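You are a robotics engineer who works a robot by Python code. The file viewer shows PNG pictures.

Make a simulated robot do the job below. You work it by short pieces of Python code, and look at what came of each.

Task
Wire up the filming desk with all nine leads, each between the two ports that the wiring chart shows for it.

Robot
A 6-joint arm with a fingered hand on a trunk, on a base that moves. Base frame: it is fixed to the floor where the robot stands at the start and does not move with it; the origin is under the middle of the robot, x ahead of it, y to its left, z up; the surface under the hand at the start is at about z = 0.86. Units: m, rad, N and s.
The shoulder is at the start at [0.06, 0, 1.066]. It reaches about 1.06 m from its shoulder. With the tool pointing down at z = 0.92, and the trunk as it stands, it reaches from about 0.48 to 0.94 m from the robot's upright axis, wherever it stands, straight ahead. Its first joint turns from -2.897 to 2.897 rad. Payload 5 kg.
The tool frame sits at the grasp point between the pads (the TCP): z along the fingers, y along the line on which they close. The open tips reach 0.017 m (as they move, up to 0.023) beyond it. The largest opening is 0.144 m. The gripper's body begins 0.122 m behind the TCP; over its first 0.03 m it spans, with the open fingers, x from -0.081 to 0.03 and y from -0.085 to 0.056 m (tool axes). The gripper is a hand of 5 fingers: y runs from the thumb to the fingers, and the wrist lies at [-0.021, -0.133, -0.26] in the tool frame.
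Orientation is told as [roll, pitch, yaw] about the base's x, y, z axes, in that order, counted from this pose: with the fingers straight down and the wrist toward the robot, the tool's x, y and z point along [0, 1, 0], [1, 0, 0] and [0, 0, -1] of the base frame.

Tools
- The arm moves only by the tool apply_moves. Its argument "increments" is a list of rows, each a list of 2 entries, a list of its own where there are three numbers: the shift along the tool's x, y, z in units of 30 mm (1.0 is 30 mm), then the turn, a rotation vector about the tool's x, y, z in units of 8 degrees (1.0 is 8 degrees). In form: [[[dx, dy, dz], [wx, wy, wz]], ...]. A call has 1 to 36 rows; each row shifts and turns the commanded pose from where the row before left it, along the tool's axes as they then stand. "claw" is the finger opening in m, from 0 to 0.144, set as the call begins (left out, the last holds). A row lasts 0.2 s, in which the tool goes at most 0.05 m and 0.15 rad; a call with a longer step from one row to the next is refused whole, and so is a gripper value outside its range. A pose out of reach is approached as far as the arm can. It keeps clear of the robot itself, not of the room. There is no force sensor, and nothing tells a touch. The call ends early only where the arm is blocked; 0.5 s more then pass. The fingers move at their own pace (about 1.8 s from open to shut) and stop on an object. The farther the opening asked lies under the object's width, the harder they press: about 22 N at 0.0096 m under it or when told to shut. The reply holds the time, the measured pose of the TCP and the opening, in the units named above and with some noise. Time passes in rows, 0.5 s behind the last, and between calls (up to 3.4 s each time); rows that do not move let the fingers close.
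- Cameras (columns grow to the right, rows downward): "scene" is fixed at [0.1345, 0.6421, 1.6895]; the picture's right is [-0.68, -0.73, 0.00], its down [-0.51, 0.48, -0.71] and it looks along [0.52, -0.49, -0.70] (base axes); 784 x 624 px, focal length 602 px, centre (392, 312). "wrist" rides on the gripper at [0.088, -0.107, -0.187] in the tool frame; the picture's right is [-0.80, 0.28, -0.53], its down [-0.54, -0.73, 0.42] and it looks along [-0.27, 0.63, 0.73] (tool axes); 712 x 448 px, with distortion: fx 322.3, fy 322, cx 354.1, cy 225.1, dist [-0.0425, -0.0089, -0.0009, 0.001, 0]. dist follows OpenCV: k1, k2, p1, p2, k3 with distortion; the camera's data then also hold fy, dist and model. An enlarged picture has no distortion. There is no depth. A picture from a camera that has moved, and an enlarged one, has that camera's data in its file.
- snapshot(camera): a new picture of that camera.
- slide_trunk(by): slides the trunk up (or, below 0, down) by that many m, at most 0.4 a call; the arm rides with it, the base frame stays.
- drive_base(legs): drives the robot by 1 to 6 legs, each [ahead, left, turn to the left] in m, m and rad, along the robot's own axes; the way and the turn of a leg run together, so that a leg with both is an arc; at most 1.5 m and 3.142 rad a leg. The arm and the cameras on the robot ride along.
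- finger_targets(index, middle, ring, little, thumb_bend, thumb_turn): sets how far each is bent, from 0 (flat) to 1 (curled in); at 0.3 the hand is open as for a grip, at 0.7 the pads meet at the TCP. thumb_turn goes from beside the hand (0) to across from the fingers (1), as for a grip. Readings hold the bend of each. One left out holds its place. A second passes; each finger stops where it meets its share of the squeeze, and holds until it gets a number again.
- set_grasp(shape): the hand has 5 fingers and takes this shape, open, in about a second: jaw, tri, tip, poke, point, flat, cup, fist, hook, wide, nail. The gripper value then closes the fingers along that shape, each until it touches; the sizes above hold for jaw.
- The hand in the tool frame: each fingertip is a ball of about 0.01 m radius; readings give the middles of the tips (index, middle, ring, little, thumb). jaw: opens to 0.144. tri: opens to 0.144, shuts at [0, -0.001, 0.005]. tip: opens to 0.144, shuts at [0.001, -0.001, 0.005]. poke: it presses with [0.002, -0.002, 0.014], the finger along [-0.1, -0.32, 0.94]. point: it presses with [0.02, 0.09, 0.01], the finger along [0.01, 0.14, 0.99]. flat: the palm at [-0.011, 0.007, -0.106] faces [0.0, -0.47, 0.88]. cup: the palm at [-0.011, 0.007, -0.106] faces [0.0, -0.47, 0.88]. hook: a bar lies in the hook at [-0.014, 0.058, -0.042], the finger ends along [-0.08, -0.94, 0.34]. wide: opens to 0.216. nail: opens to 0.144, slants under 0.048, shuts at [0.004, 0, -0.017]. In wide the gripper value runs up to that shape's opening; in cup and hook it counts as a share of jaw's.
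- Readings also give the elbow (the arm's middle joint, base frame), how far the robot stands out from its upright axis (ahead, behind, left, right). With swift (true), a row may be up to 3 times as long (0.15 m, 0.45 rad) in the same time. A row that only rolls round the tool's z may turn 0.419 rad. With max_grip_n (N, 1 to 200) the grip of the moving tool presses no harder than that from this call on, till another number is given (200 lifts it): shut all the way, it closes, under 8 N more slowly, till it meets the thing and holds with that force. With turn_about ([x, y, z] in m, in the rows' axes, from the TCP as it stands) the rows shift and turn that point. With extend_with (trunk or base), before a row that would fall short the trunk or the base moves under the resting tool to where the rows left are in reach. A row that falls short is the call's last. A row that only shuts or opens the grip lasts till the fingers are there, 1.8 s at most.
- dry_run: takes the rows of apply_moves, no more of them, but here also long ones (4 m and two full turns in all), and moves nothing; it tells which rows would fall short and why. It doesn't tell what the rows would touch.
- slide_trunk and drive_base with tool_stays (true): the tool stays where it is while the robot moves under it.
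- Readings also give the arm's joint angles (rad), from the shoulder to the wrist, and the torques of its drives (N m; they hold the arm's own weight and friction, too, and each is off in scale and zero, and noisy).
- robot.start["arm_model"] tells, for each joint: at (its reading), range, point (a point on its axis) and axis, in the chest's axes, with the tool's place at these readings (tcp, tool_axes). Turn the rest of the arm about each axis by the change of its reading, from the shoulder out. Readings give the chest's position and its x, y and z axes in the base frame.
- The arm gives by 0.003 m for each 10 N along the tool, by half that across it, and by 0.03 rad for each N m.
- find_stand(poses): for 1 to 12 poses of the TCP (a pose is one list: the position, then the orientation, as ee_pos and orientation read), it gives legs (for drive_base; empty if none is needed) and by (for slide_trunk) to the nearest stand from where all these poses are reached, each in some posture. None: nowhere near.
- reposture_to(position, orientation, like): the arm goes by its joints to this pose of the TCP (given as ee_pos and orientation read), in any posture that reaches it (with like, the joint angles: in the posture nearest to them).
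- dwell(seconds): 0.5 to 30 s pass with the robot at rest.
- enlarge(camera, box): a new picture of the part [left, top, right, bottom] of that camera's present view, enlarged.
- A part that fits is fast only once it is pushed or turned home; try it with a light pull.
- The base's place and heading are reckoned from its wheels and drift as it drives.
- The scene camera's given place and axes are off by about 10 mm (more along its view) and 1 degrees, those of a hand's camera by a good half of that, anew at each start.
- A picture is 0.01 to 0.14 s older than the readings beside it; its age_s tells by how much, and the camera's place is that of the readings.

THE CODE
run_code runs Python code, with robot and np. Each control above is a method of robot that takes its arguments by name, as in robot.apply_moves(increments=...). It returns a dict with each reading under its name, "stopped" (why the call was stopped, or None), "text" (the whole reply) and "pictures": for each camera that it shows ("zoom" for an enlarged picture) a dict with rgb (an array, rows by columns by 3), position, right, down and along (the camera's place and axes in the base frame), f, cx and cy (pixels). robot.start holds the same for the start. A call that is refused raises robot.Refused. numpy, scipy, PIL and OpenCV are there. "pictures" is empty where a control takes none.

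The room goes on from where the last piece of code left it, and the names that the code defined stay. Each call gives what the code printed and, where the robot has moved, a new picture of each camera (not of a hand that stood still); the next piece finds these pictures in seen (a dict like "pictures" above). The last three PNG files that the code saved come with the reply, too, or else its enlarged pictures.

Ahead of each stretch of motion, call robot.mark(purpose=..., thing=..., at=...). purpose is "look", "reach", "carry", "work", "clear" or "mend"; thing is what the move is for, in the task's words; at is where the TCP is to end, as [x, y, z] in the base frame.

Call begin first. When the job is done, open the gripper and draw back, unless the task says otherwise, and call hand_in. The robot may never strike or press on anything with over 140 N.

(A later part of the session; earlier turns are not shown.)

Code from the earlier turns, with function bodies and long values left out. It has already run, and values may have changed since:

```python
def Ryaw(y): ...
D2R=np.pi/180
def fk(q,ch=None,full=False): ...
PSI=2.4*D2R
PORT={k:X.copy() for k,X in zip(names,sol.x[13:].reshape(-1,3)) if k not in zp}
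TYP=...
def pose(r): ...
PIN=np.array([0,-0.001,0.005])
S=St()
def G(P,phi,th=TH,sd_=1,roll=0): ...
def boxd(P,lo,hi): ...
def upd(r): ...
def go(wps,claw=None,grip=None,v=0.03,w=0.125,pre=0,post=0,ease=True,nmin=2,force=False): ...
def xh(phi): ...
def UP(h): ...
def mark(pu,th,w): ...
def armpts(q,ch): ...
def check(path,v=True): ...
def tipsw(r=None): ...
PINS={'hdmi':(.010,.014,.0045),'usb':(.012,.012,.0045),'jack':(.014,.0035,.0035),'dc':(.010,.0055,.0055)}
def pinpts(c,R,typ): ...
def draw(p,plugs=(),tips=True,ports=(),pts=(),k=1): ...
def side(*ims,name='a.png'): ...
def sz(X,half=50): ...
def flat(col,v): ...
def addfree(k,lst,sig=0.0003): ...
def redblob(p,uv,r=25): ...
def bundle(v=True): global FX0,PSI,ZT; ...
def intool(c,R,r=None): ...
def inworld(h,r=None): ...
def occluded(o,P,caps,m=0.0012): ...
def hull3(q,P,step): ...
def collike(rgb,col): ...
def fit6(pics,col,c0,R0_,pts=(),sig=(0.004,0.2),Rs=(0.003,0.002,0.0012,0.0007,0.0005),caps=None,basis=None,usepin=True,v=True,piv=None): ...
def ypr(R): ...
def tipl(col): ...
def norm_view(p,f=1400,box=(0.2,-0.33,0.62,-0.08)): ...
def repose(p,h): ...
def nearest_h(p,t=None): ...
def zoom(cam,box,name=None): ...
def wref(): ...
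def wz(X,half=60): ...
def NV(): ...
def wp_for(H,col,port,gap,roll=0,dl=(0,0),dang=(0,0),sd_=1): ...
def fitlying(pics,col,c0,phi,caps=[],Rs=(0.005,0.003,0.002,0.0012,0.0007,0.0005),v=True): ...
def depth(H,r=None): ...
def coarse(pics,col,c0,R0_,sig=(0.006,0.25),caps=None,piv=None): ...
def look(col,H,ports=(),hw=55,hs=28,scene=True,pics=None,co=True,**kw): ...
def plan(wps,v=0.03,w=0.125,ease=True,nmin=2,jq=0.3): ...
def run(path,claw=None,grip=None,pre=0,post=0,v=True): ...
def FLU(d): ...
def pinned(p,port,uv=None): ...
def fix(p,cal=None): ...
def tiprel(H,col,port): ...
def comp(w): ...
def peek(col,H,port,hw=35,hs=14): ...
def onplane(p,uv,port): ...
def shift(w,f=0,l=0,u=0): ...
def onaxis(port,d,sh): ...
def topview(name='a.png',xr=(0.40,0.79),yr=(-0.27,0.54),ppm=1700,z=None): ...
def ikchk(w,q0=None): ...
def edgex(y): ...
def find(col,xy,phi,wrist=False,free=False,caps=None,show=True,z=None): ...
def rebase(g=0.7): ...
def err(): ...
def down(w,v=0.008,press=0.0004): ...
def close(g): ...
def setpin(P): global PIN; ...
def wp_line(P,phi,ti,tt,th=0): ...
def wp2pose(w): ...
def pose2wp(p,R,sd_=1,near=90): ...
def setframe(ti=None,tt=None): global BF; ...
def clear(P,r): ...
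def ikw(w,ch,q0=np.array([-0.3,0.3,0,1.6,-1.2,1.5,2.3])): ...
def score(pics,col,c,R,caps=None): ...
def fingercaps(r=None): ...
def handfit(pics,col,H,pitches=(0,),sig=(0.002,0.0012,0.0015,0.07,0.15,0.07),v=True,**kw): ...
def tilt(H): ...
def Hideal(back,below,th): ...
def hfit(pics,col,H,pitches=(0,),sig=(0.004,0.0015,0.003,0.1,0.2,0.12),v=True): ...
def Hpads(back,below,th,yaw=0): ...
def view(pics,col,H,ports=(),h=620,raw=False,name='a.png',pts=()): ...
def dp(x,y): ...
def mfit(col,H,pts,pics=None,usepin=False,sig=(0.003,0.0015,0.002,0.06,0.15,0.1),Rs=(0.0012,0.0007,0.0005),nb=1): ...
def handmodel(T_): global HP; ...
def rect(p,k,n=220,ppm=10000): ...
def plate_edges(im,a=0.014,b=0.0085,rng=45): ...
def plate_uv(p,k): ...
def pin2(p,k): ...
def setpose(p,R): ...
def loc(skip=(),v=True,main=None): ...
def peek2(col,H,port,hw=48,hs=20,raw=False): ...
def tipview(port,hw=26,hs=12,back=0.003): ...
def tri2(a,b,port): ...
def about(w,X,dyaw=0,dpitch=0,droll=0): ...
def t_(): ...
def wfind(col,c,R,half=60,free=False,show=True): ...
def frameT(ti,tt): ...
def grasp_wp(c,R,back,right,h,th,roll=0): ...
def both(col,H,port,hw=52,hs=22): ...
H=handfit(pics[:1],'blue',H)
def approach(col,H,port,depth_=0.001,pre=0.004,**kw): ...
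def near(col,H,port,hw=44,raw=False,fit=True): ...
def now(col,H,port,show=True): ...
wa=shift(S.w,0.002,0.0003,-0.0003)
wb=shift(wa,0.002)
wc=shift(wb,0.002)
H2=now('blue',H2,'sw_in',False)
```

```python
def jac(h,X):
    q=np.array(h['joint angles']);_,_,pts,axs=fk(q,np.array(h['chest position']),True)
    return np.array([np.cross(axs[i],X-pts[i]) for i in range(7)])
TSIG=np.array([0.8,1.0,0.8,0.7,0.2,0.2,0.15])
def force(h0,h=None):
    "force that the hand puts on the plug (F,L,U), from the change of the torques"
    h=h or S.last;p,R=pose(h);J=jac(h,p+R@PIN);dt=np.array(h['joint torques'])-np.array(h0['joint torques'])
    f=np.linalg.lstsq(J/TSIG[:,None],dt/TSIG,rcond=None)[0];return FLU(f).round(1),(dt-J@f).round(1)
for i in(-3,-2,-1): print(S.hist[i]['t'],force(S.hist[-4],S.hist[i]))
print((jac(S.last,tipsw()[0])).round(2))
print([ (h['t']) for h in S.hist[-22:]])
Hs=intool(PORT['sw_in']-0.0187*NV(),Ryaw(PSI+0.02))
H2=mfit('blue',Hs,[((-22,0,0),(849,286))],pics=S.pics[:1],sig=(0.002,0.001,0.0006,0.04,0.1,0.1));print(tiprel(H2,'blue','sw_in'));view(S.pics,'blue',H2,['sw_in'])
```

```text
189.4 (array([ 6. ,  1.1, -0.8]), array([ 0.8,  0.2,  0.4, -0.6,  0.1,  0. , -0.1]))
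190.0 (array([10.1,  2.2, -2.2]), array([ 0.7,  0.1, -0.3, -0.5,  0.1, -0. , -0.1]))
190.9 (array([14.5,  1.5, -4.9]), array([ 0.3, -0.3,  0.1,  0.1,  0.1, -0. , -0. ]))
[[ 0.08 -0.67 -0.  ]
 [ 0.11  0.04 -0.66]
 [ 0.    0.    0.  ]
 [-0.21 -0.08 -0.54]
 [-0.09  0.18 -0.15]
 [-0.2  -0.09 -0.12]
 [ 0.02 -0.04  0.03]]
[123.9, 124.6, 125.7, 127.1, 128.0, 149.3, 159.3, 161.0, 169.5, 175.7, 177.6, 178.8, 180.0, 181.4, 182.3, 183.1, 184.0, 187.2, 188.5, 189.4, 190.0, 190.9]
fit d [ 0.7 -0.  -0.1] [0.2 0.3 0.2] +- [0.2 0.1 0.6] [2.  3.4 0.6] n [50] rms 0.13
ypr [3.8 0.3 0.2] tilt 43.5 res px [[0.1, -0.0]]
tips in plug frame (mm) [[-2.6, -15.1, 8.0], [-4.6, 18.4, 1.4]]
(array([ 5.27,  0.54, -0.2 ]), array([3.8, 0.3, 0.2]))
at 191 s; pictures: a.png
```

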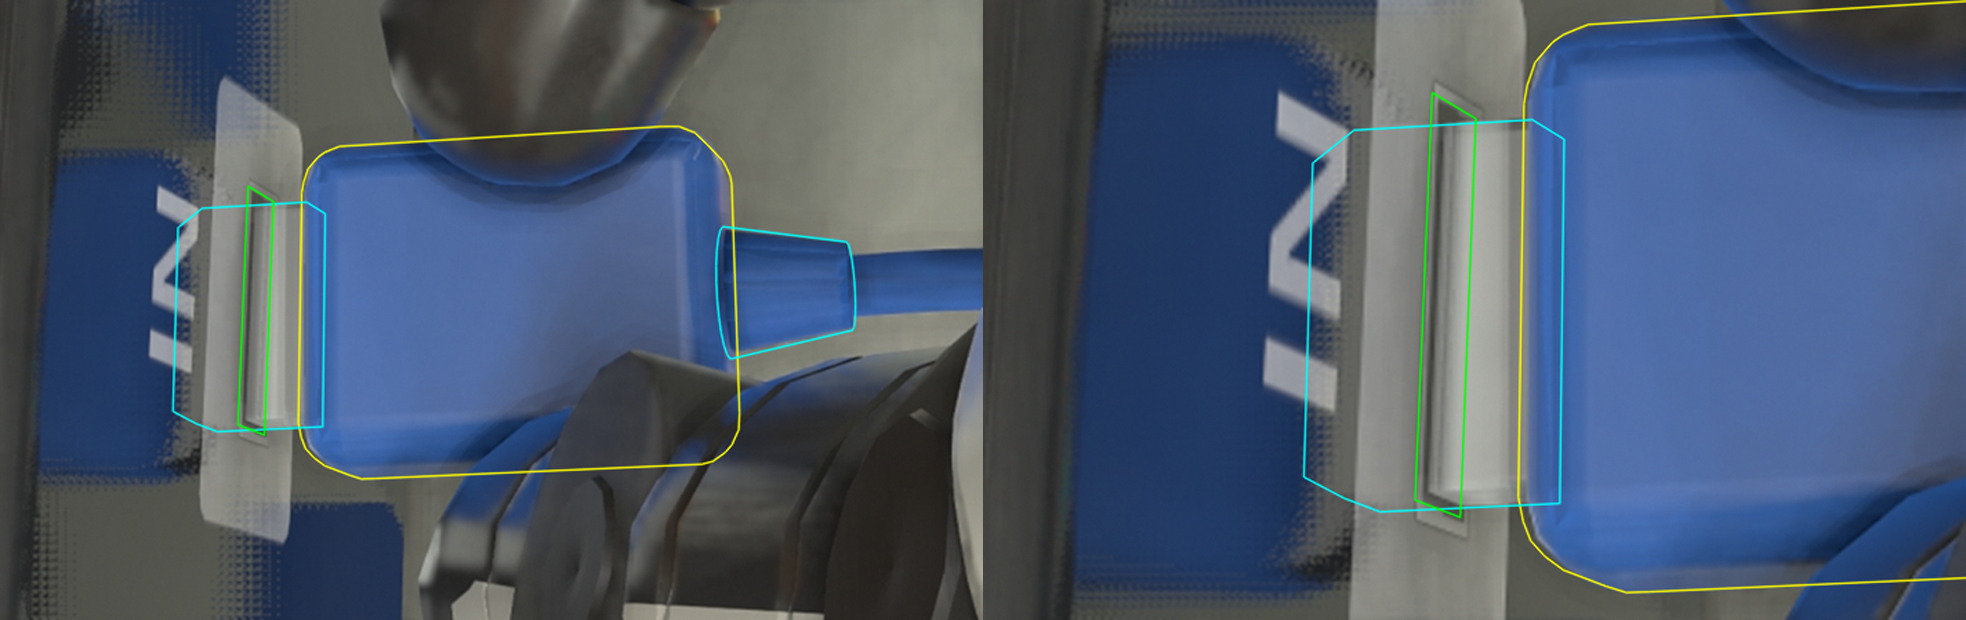

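```python
cP,RP=inworld(H2)
mark('mend','blue lead',S.w)
wa=shift(S.w,-0.0072,0.0,0.0028)
r=run([wa]);print(force(S.hist[-5]))
r=robot.finger_targets(index=0.705,thumb_bend=0.56);upd(r);print(r['t'],r['fingertips'][0],r['fingertips'][4])
loc(main='sw_in')
Hs=intool(cP,RP);pics=[pin2(wz(cP,50),'sw_in')];view(pics,'blue',Hs,['sw_in']);depth(Hs)
```

```text
t 191.3 err mm [ 0.5 -0.8  1.9] mrad [-9. -6.  1.] w 0.0195 tq [-0.2, -21.67, 0.73, -17.04, -2.35, -1.21, -0.29]
(array([ 0.4, -0.3, -1.1]), array([ 0.2, -0.4, -0. ,  0.2,  0. , -0. ,  0. ]))
193.2 [0.0084, 0.01, 0.005] [-0.0034, -0.0375, 0.0038]
loc d [ 0.6 -0.6 -0. ] [4. 5. 0.] +- [0.1 0.1 0.2] {'hub_usb': 0.12, 'hub_a': 0.03, 'sw_in': 0.01, 'sw_dc': 0.03, 'sw_out': 0.04, 'sw_usb': 0.04, 'sw_aud': 0.03, 'hub_b': 0.03, 'hub_c': 0.01}
port not found in wrist
tips in plug frame (mm) [[0.6, -21.0, 1.8], [3.3, 26.9, 11.7]]
at 193 s; pictures: scene, wrist, a.png
```

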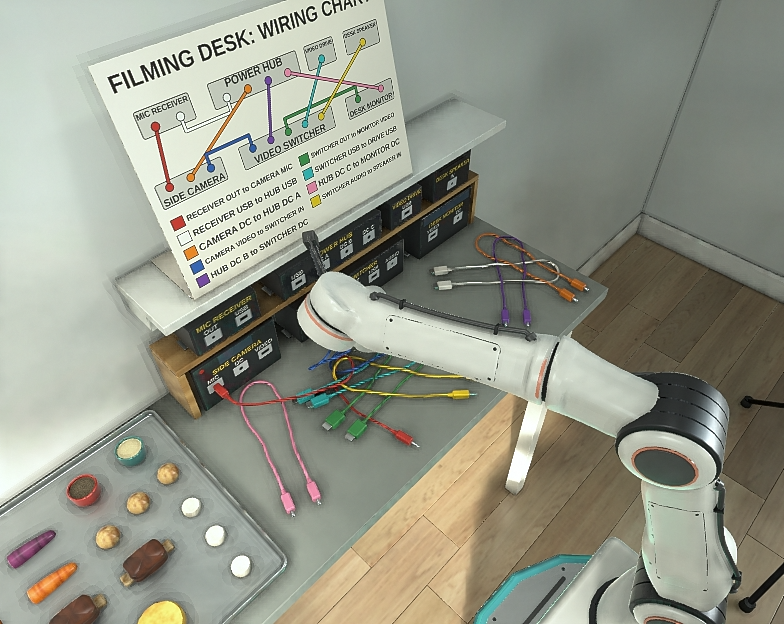

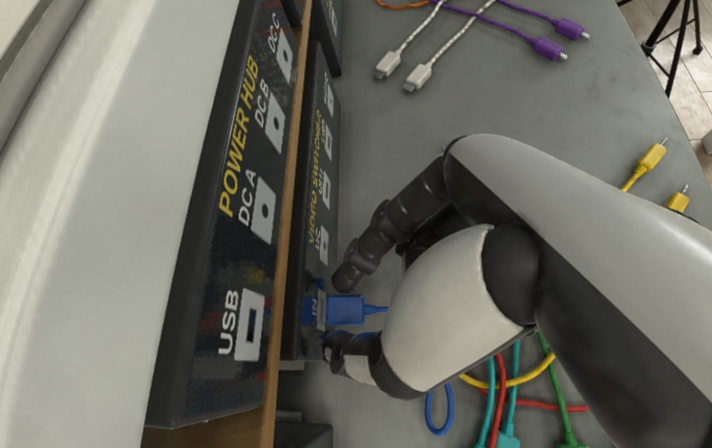

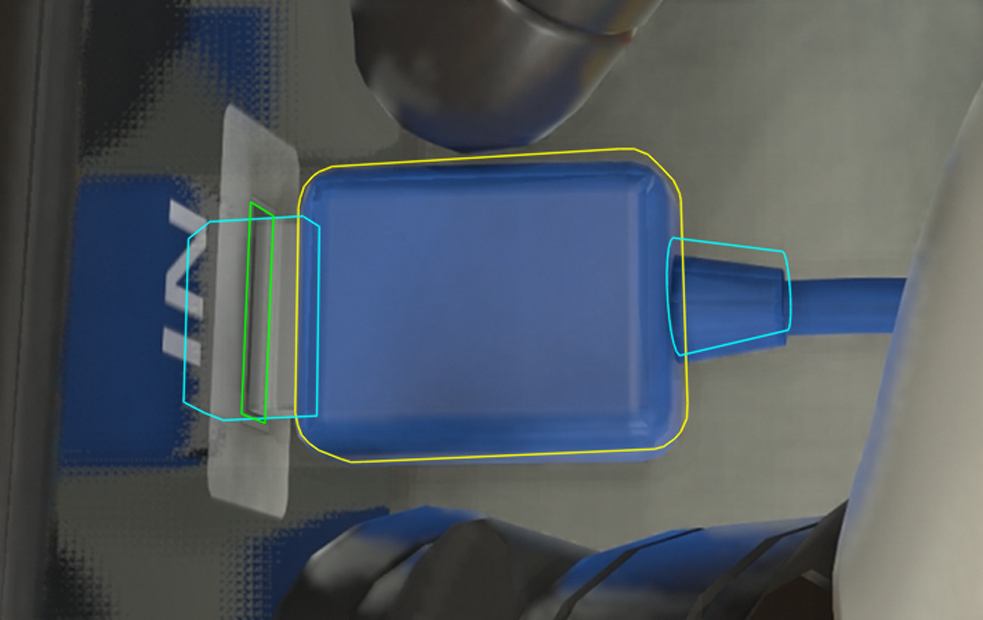

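```python
frameT([0.008,0.0045,0.0015],[-0.0058,-0.029,0.006])
cP=PORT['sw_in']-0.018*NV()
wg=comp(G(cP-0.0075*NV()+0.0005*xh(92.4),PSI/D2R-1,44));print(S.w,wg)
r=go([wg],v=0.012,grip=25);h0=S.last
loc(main='sw_in',v=False);Hs=intool(cP,Ryaw(PSI));depth(Hs)
r=robot.finger_targets(index=0.78,thumb_bend=0.75);upd(r);print(r['t'],r['fingertips'][0],r['fingertips'][4],force(h0))
loc(main='sw_in',v=False);Hs=intool(cP,Ryaw(PSI));depth(Hs);near('blue',Hs,'sw_in')
```

```text
[ 0.7302  0.2469  0.9128  0.9347 43.5161  1.      0.062 ] [ 0.7227  0.245   0.907   1.5557 43.9542  1.      0.1446]
rows 2 clear rack/shelf/chart/table [0.007 0.033 0.037 0.03 ] [(0, 1), (0, 18), (0, 18), (1, 11)] lim 0.78 q6 1.42 dq 0.03 err 0.0000 [-0.35  0.19  1.51 -1.06  1.42  2.22]
t 194.1 err mm [0.8 0.3 0.7] mrad [-1. -1. -2.] w 0.0329 tq [0.18, -21.4, 0.72, -17.9, -2.37, -0.89, -0.33]
tips in plug frame (mm) [[-6.7, -22.2, -3.5], [-5.6, 25.6, 6.8]]
195.2 [0.0102, 0.012, 0.0062] [-0.0043, -0.0217, 0.0039] (array([-0.3, -4. , -2.7]), array([-0.1, -0.7, -0.5,  0.7, -0. , -0.1,  0.1]))
tips in plug frame (mm) [[-4.1, -22.6, -2.7], [-8.7, 13.6, 1.9]]
rigid tip F,L,U [5.3 0.  0. ] [2.4 0.  0. ] lag [2.5 1.4 2.3] [0.0102, 0.012, 0.0062] [-0.0043, -0.0217, 0.0039]
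at 195 s; pictures: scene, wrist, a.png
```

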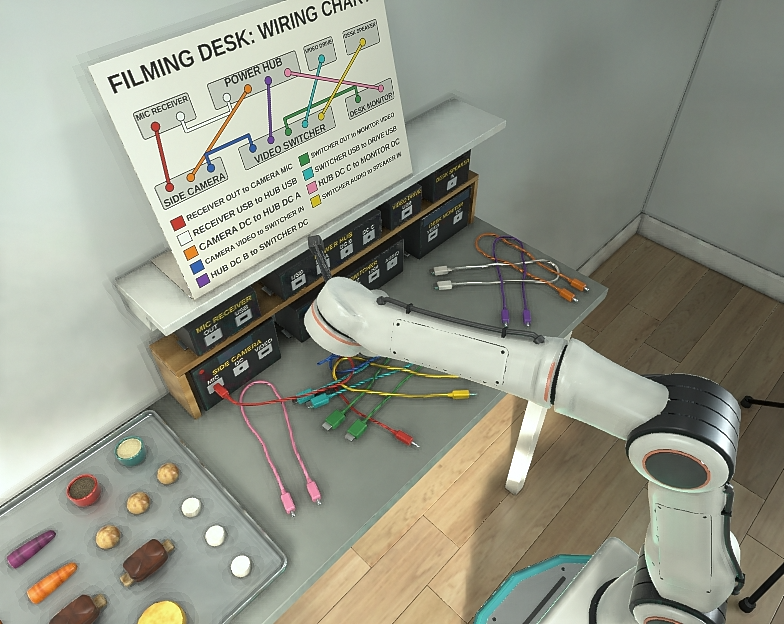

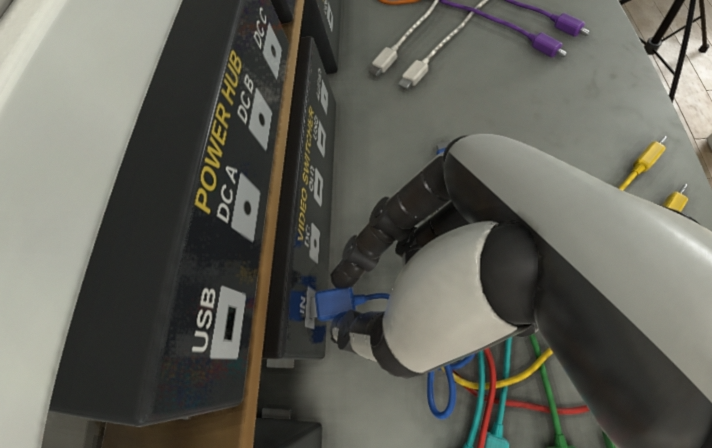

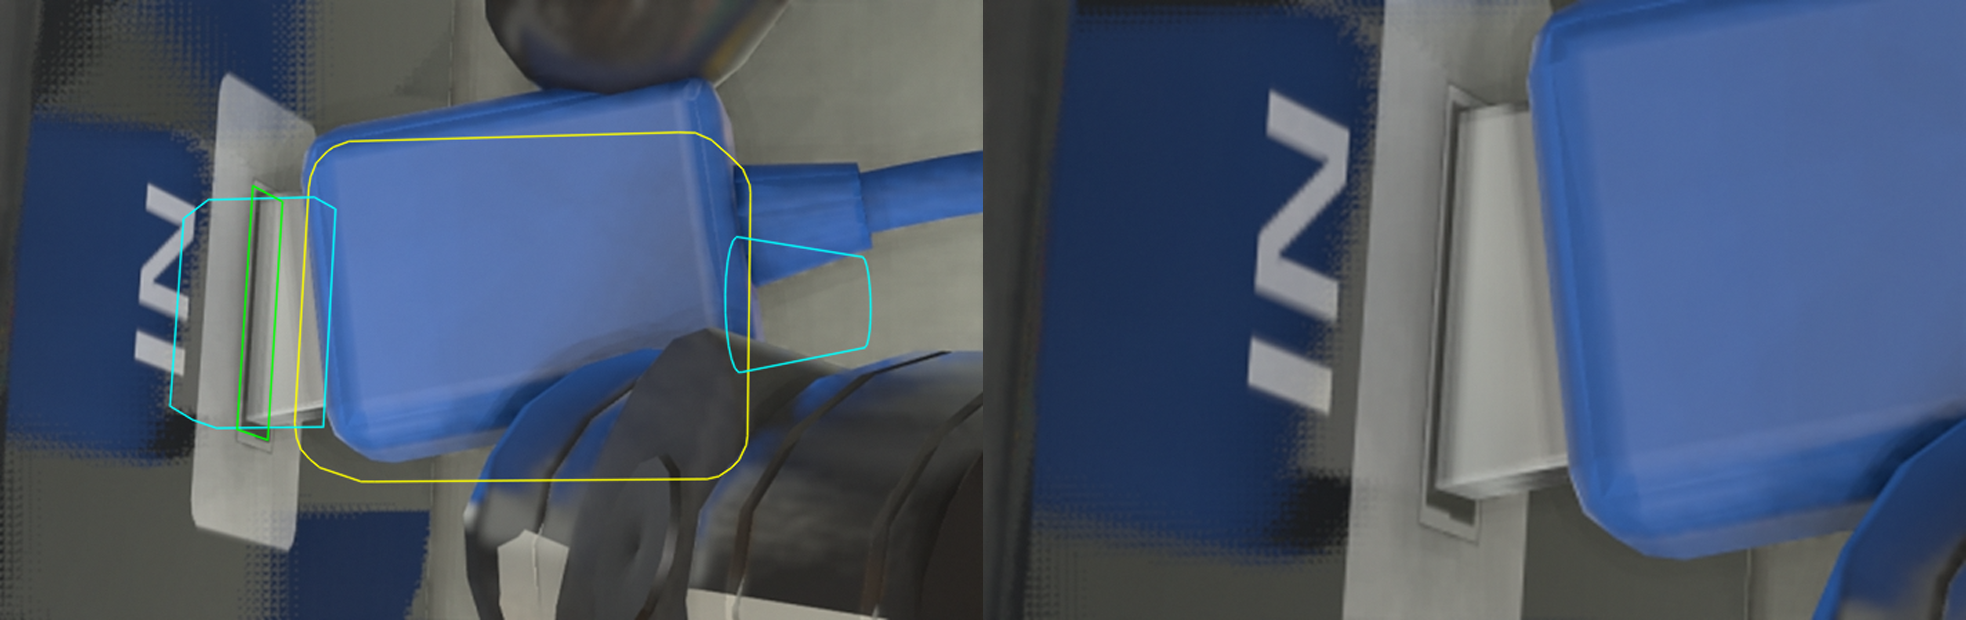

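```python
wa=shift(S.w,0.0005,0.0056,0.0012)
r=go([wa],v=0.004);print(force(h0))
loc(main='sw_in',v=False);Hs=intool(cP,Ryaw(PSI));depth(Hs);near('blue',Hs,'sw_in')
```

```text
rows 2 clear rack/shelf/chart/table [0.011 0.035 0.041 0.031] [(1, 1), (0, 18), (1, 18), (0, 11)] lim 0.78 q6 1.42 dq 0.01 err 0.0000 [-0.36  0.2   1.5  -1.06  1.43  2.22]
t 196.1 err mm [ 1.5 -0.5  0.3] mrad [-1. -0. -4.] w 0.0221 tq [-0.43, -20.68, 0.96, -16.52, -1.99, -0.96, -0.38]
(array([ 0.8,  0.9, -1.9]), array([-0. , -0.6,  0.2,  0.6,  0. , -0.1,  0. ]))
tips in plug frame (mm) [[-5.4, -21.8, -2.0], [-8.8, 14.7, 1.2]]
rigid tip F,L,U [ 5.3 -0.  -0. ] [2.4 0.  0. ] lag [ 1.7 -1.6  1.4] [0.0105, 0.0138, 0.0051] [-0.0042, -0.0199, 0.0045]
at 196 s; pictures: scene, wrist, a.png
```

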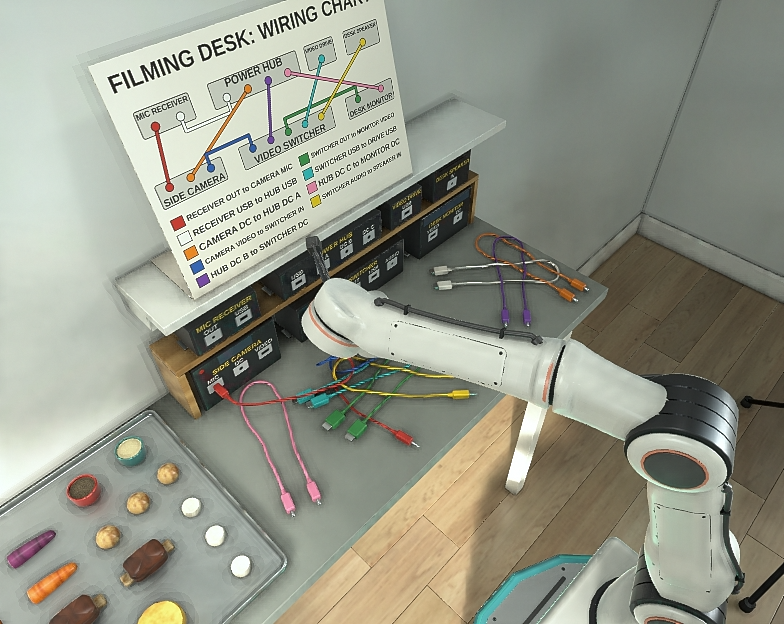

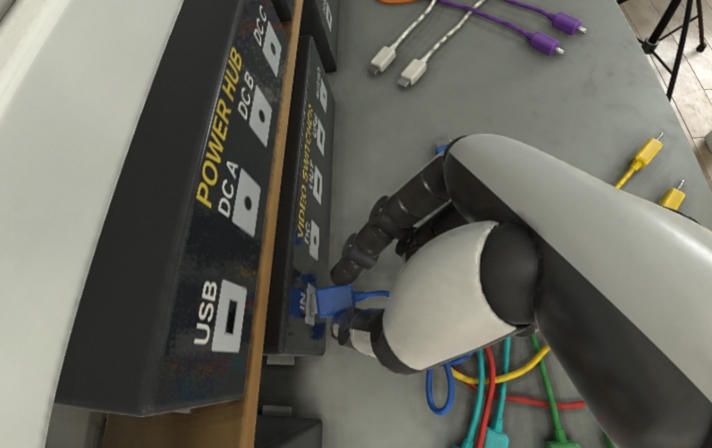

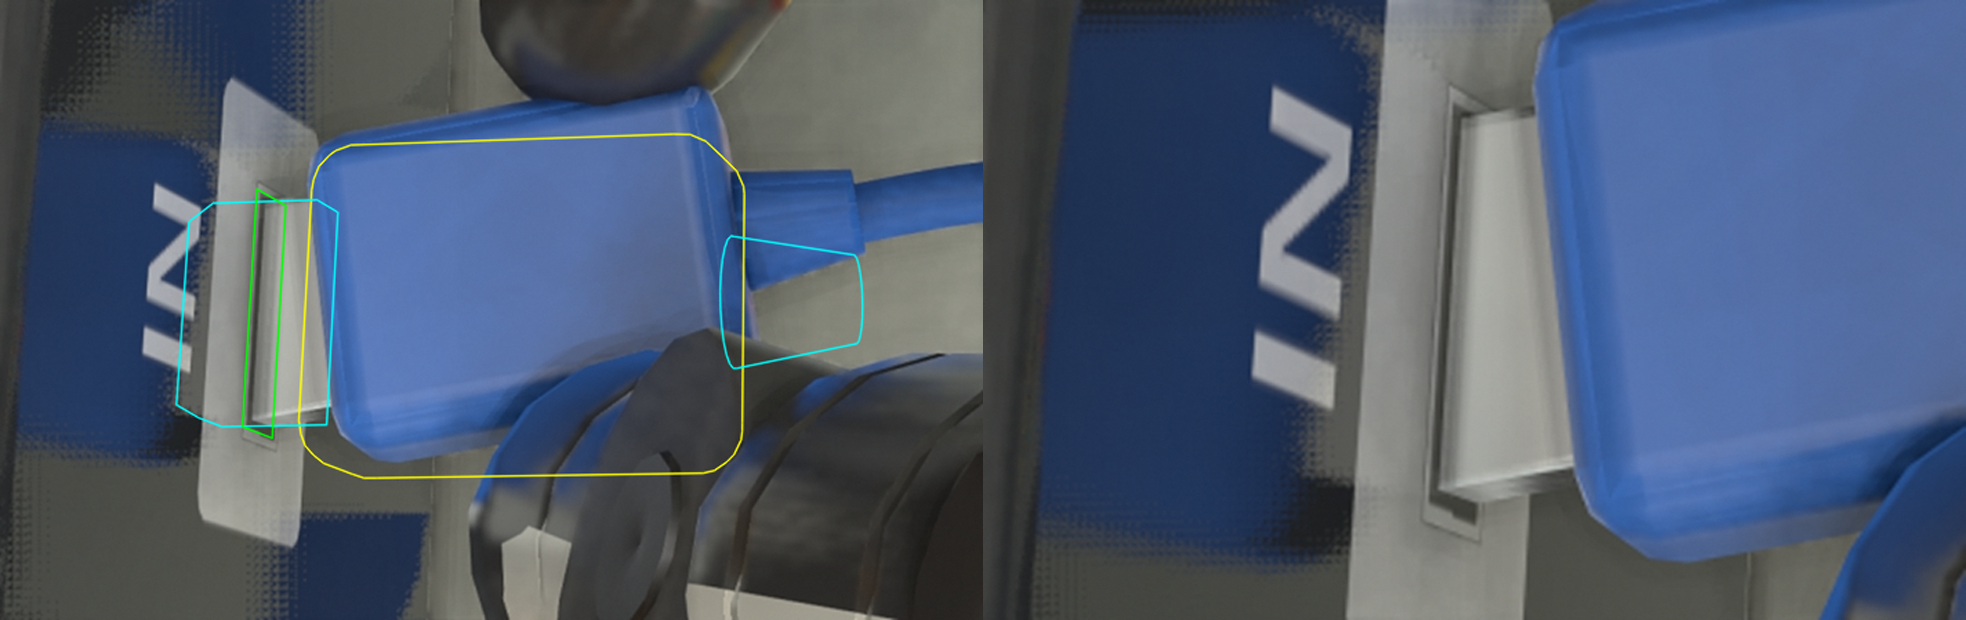

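```python
wa=shift(about(S.w,PORT['sw_in']+0.001*NV(),-9.5,-4.0),0.001,0.0003,0.0004)
r=go([wa],w=0.07);print(force(h0))
loc(main='sw_in',v=False);Hs=intool(cP,Ryaw(PSI));depth(Hs);near('blue',Hs,'sw_in')
```

```text
rows 5 clear rack/shelf/chart/table [0.004 0.022 0.016 0.033] [(4, 1), (4, 18), (4, 18), (0, 11)] lim 0.78 q6 1.47 dq 0.09 err 0.0000 [-0.39  0.33  1.29 -1.16  1.73  2.18]
t 197.4 err mm [-0.5 -1.8  0.2] mrad [-2.  0. -3.] w 0.0221 tq [-2.07, -23.87, 0.62, -16.55, -1.76, -1.11, -0.43]
(array([-0.8,  3.1,  0.7]), array([-0.1, -2. , -0.1,  1.8,  0. , -0.2,  0. ]))
numpy/_core/fromnumeric.py:3860: RuntimeWarning: Mean of empty slice.
  return _methods._mean(a, axis=axis, dtype=dtype,
numpy/_core/_methods.py:136: RuntimeWarning: invalid value encountered in divide
  ret = um.true_divide(
tips in plug frame (mm) [[-8.5, -18.8, -3.0], [-6.9, 18.3, 1.1]]
port not found in wrist
rigid tip F,L,U [5.3 0.  0. ] [ 2.4  0.  -0. ] lag [-0.6 -1.8  0.2] [0.011, 0.0154, 0.0076] [-0.0043, -0.0186, 0.0055]
at 197 s; pictures: scene, wrist, a.png
```

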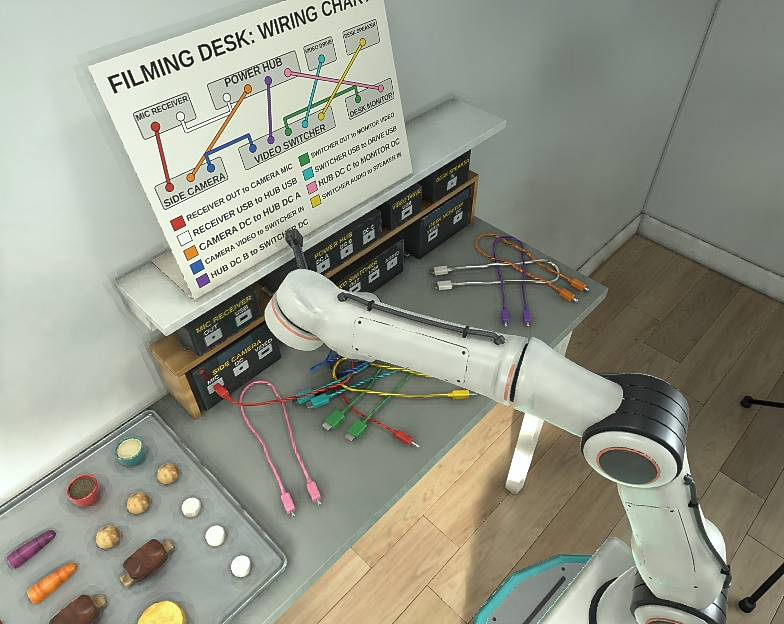

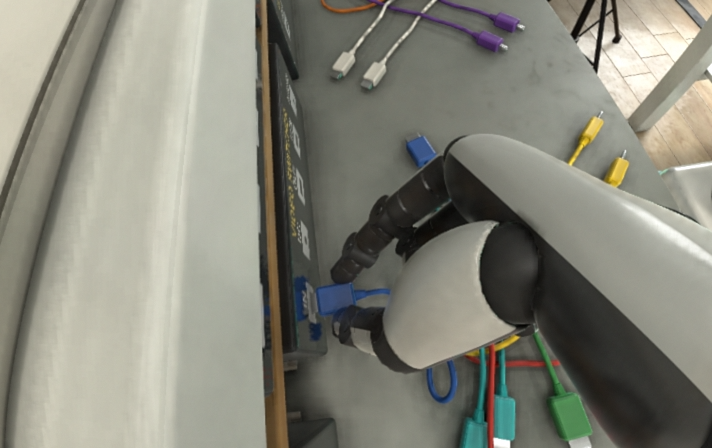

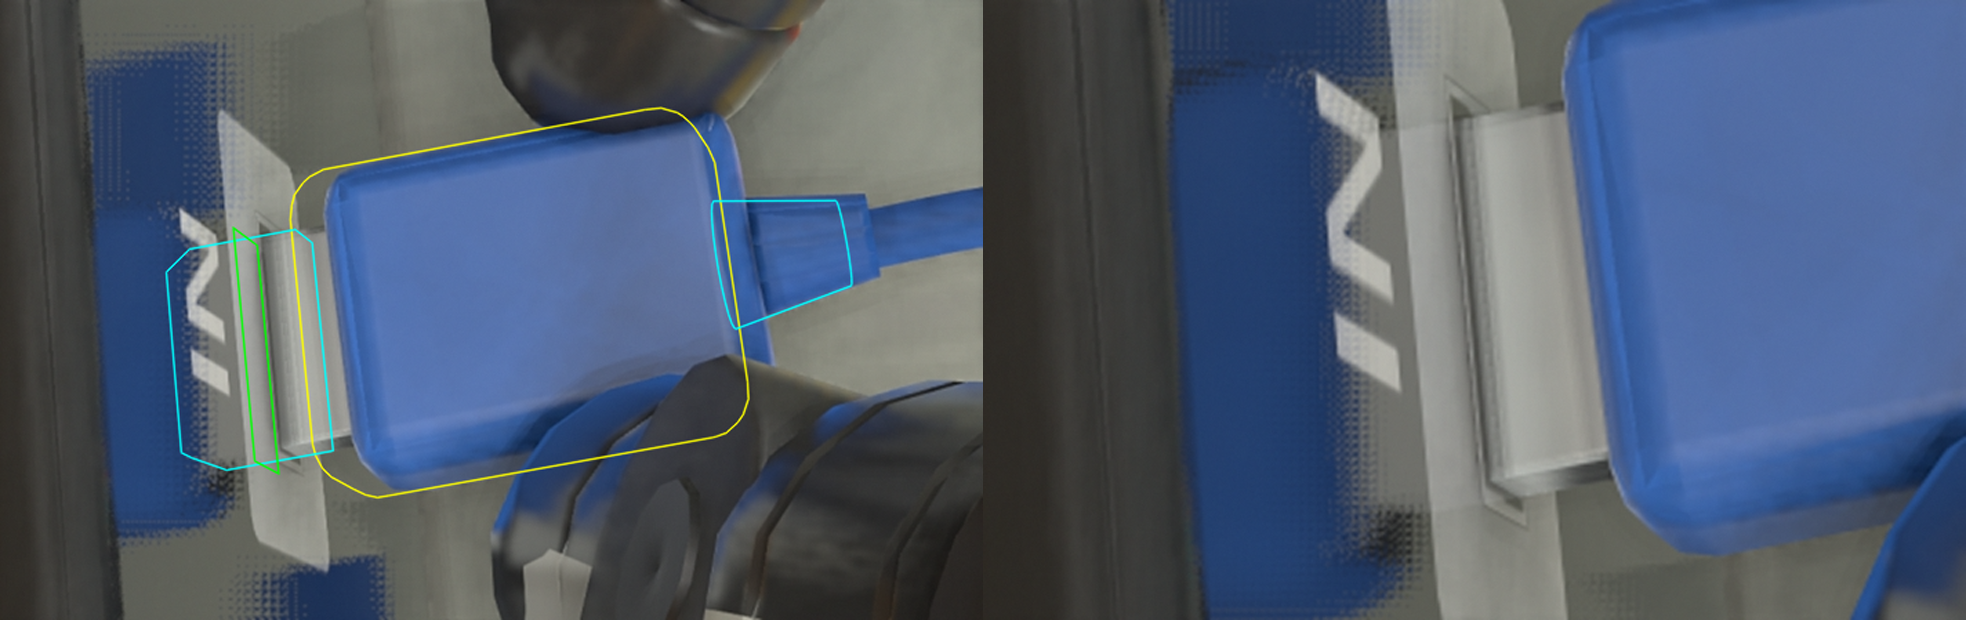

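```python
h1=S.last
mark('work','blue lead',shift(S.w,0.005))
path=[shift(S.w,d_,0.0) for d_ in(0.0025,0.005,0.0075,0.010)]
r=run(path);print(force(h1))
def near2(col,port,din,hw=44):
    a=wz(PORT[port]-0.016*NV(),hw);uv=plate_uv(a,port)
    if uv is not None: a=pinned(a,port,uv)
    else: print('unpinned')
    Hs=intool(PORT[port]+(din-0.014-PINS[TYP[col]][0])*NV(),Ryaw(PSI));b=sz(PORT[port]-0.012*NV(),24)
    view([a,b],col,Hs,[port]);print('lag',(FLU(err())*1000).round(1),S.last['fingertips'][0],S.last['fingertips'][4]);depth(Hs)
near2('blue','sw_in',0.009)
```

```text
t 198.5 err mm [-2.4  1.6  0.1] mrad [-2.  3. -4.] w 0.021 tq [0.31, -22.81, 0.67, -17.79, -2.71, -3.0, -0.18]
(array([ 9.8, -1.6, -0.9]), array([ 0.5, -0.5,  0.1,  0.1,  0.1, -0. , -0.1]))
unpinned
lag [-2.3  1.7  0.1] [0.0103, 0.0167, 0.0072] [-0.007, -0.0149, 0.0029]
tips in plug frame (mm) [[-5.2, -16.1, -3.6], [-7.2, 19.9, 0.3]]
at 199 s; pictures: scene, wrist, a.png
```

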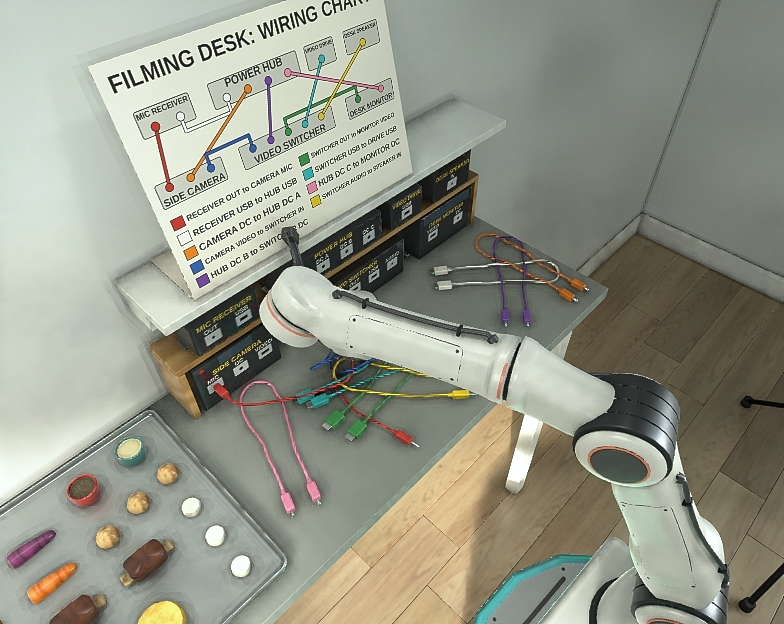

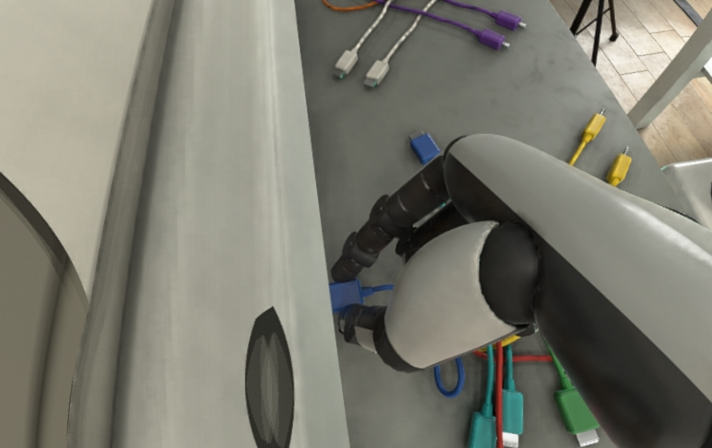

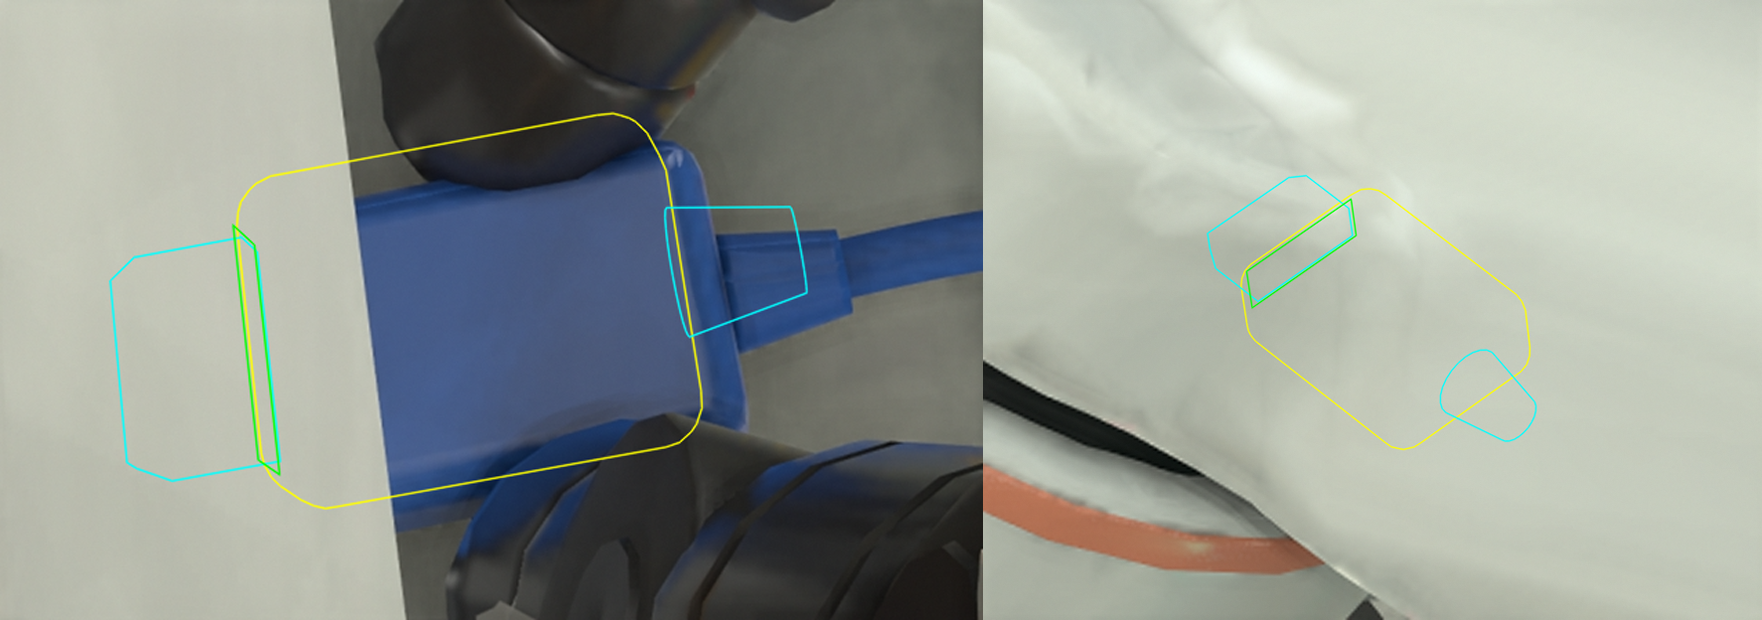

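```python
r=run([shift(S.w,0.0015),shift(S.w,0.003)]);print(force(h1));near2('blue','sw_in',0.009)
```

```text
t 199.2 err mm [-3.8  0.1  1.2] mrad [-1.  4. -3.] w 0.021 tq [-0.85, -21.33, 0.7, -18.69, -2.76, -3.34, -0.24]
(array([11.8, -0.6, -1. ]), array([-0.1,  0.6,  0.1, -0.4, -0.1,  0.1, -0.1]))
unpinned
lag [-3.8  0.3  1.2] [0.0103, 0.0167, 0.0072] [-0.0085, -0.0132, 0.003]
tips in plug frame (mm) [[-3.6, -17.4, -2.5], [-7.2, 17.9, -0.1]]
at 199 s; pictures: scene, wrist, a.png
```

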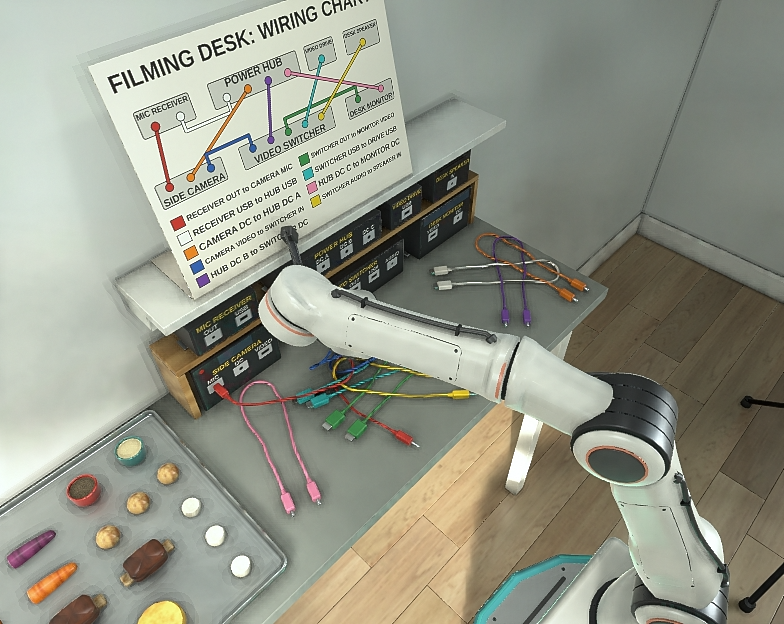

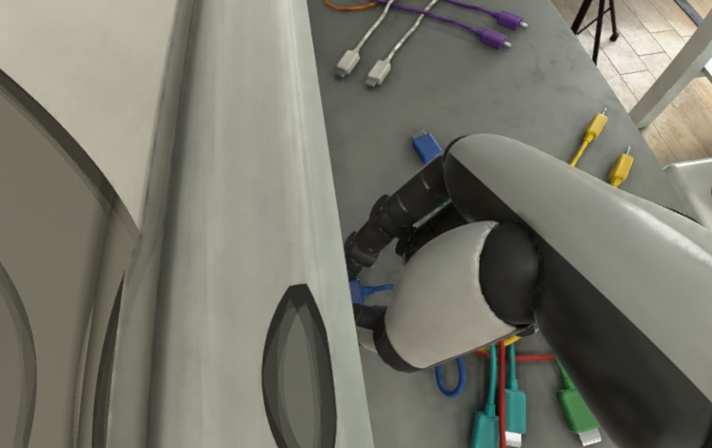

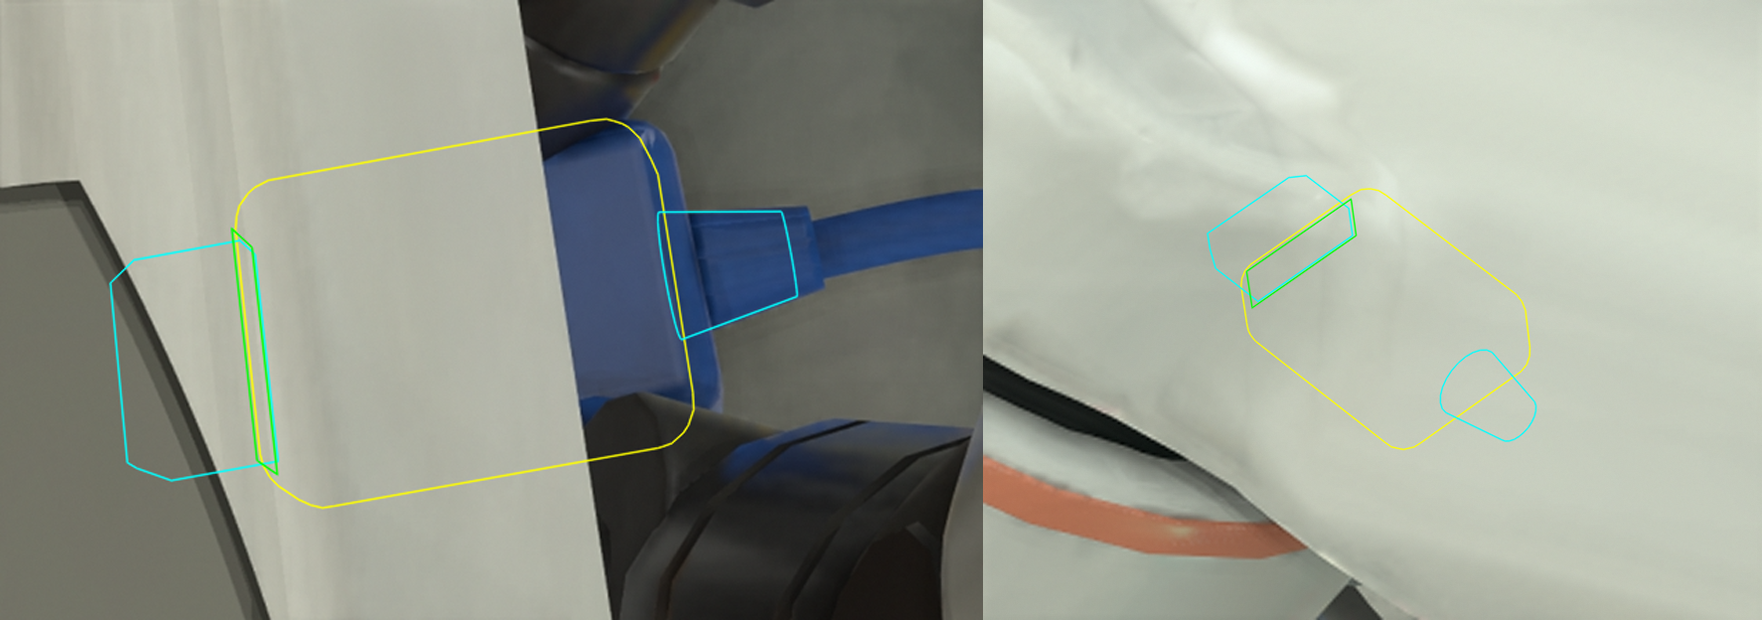

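```python
Xp=tipsw()[[0,4]].mean(0)
wa=about(S.w,Xp,1.0,3.5)
r=go([wa],w=0.04,force=True);print(force(h1));loc(main='sw_in');near2('blue','sw_in',0.009)
```

```text
rows 4 clear rack/shelf/chart/table [-0.009  0.019  0.007  0.035] [(0, 1), (0, 18), (0, 18), (3, 11)] lim 0.74 q6 1.63 dq 0.05 err 0.0000 [-0.39  0.32  1.33 -1.15  1.63  2.26]
t 200.1 err mm [-3.4  0.4  0.9] mrad [ 0.  4. -8.] w 0.0208 tq [0.79, -21.44, 0.83, -17.55, -2.78, -2.86, -0.22]
(array([10.7, -2.5, -2.2]), array([ 0.3, -0. ,  0.2, -0.2,  0. , -0. , -0.1]))
loc d [ 1.6 -0.9  0.6] [ 0. -0. -2.] +- [0.6 0.8 1.6] {'sw_out': 0.08, 'sw_usb': 0.09, 'sw_aud': 0.04}
unpinned
lag [-1.8 -0.4  1.5] [0.0103, 0.0167, 0.0072] [-0.0085, -0.0132, 0.003]
tips in plug frame (mm) [[-1.3, -18.1, -2.0], [-5.5, 17.2, 0.3]]
at 200 s; pictures: scene, wrist, a.png
```

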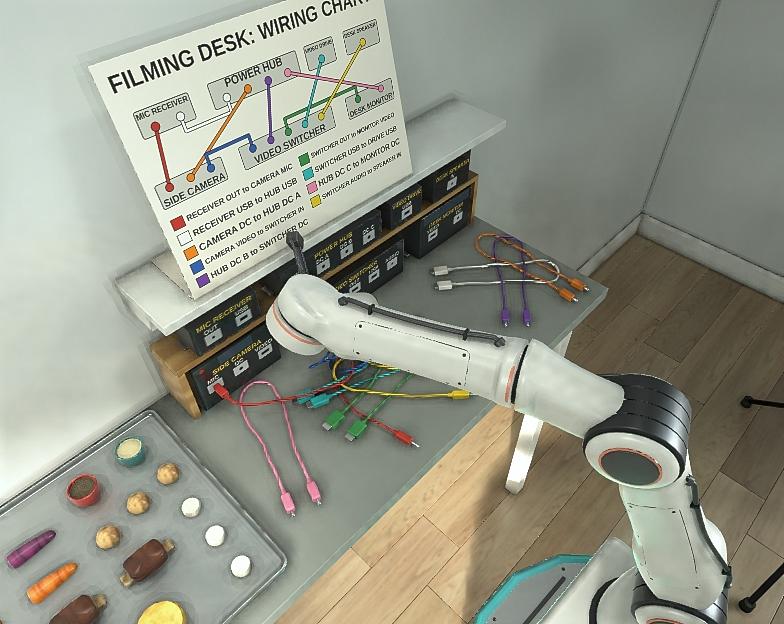

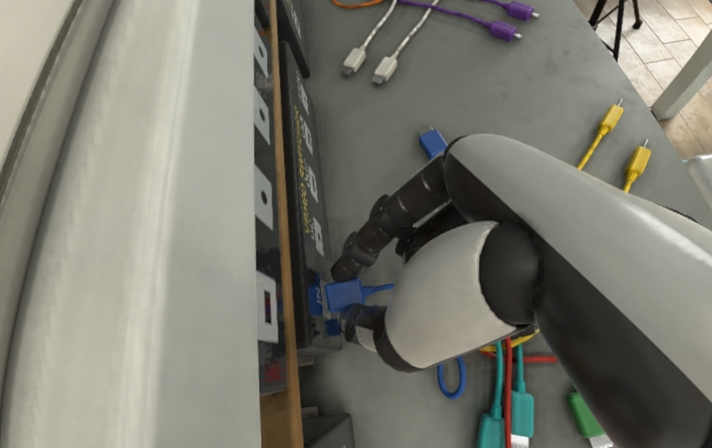

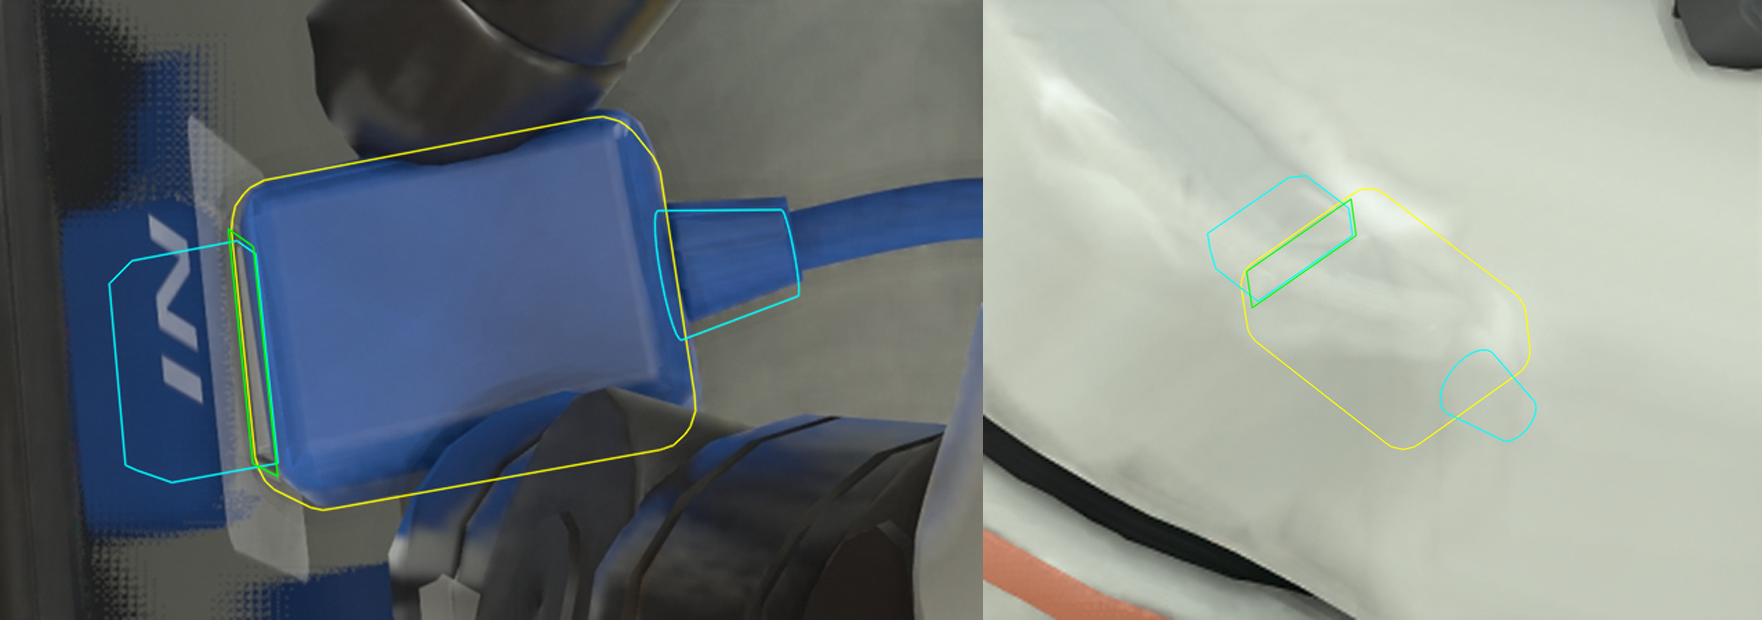

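```python
wa=shift(S.w,0.001,0.002,0.001);wb=shift(wa,0.0015)
r=run([wa,wb]);print(force(h1));loc(main='sw_in')
view([wz(PORT['sw_in']-0.016*NV(),44),wz(PORT['sw_in']-0.002*NV(),22)],'blue',H,raw=True);print(r['fingertips'][0],r['fingertips'][4])
```

```text
t 200.8 err mm [-3.4 -0.8  0.2] mrad [ -0.   7. -10.] w 0.0208 tq [0.14, -21.57, 0.68, -18.86, -3.04, -3.55, -0.24]
(array([13.2, -1.4, -1. ]), array([ 0.1,  0.3,  0.1, -0.3, -0. ,  0. , -0.2]))
loc d [ 0.3 -0.9  0.4] [ 1. -0. -2.] +- [0.5 0.5 1.4] {'sw_dc': 0.01, 'sw_out': 0.02, 'sw_usb': 0.02, 'sw_aud': 0.02}
[0.0106, 0.0171, 0.0066] [-0.0085, -0.0132, 0.003]
at 201 s; pictures: scene, wrist, a.png
```

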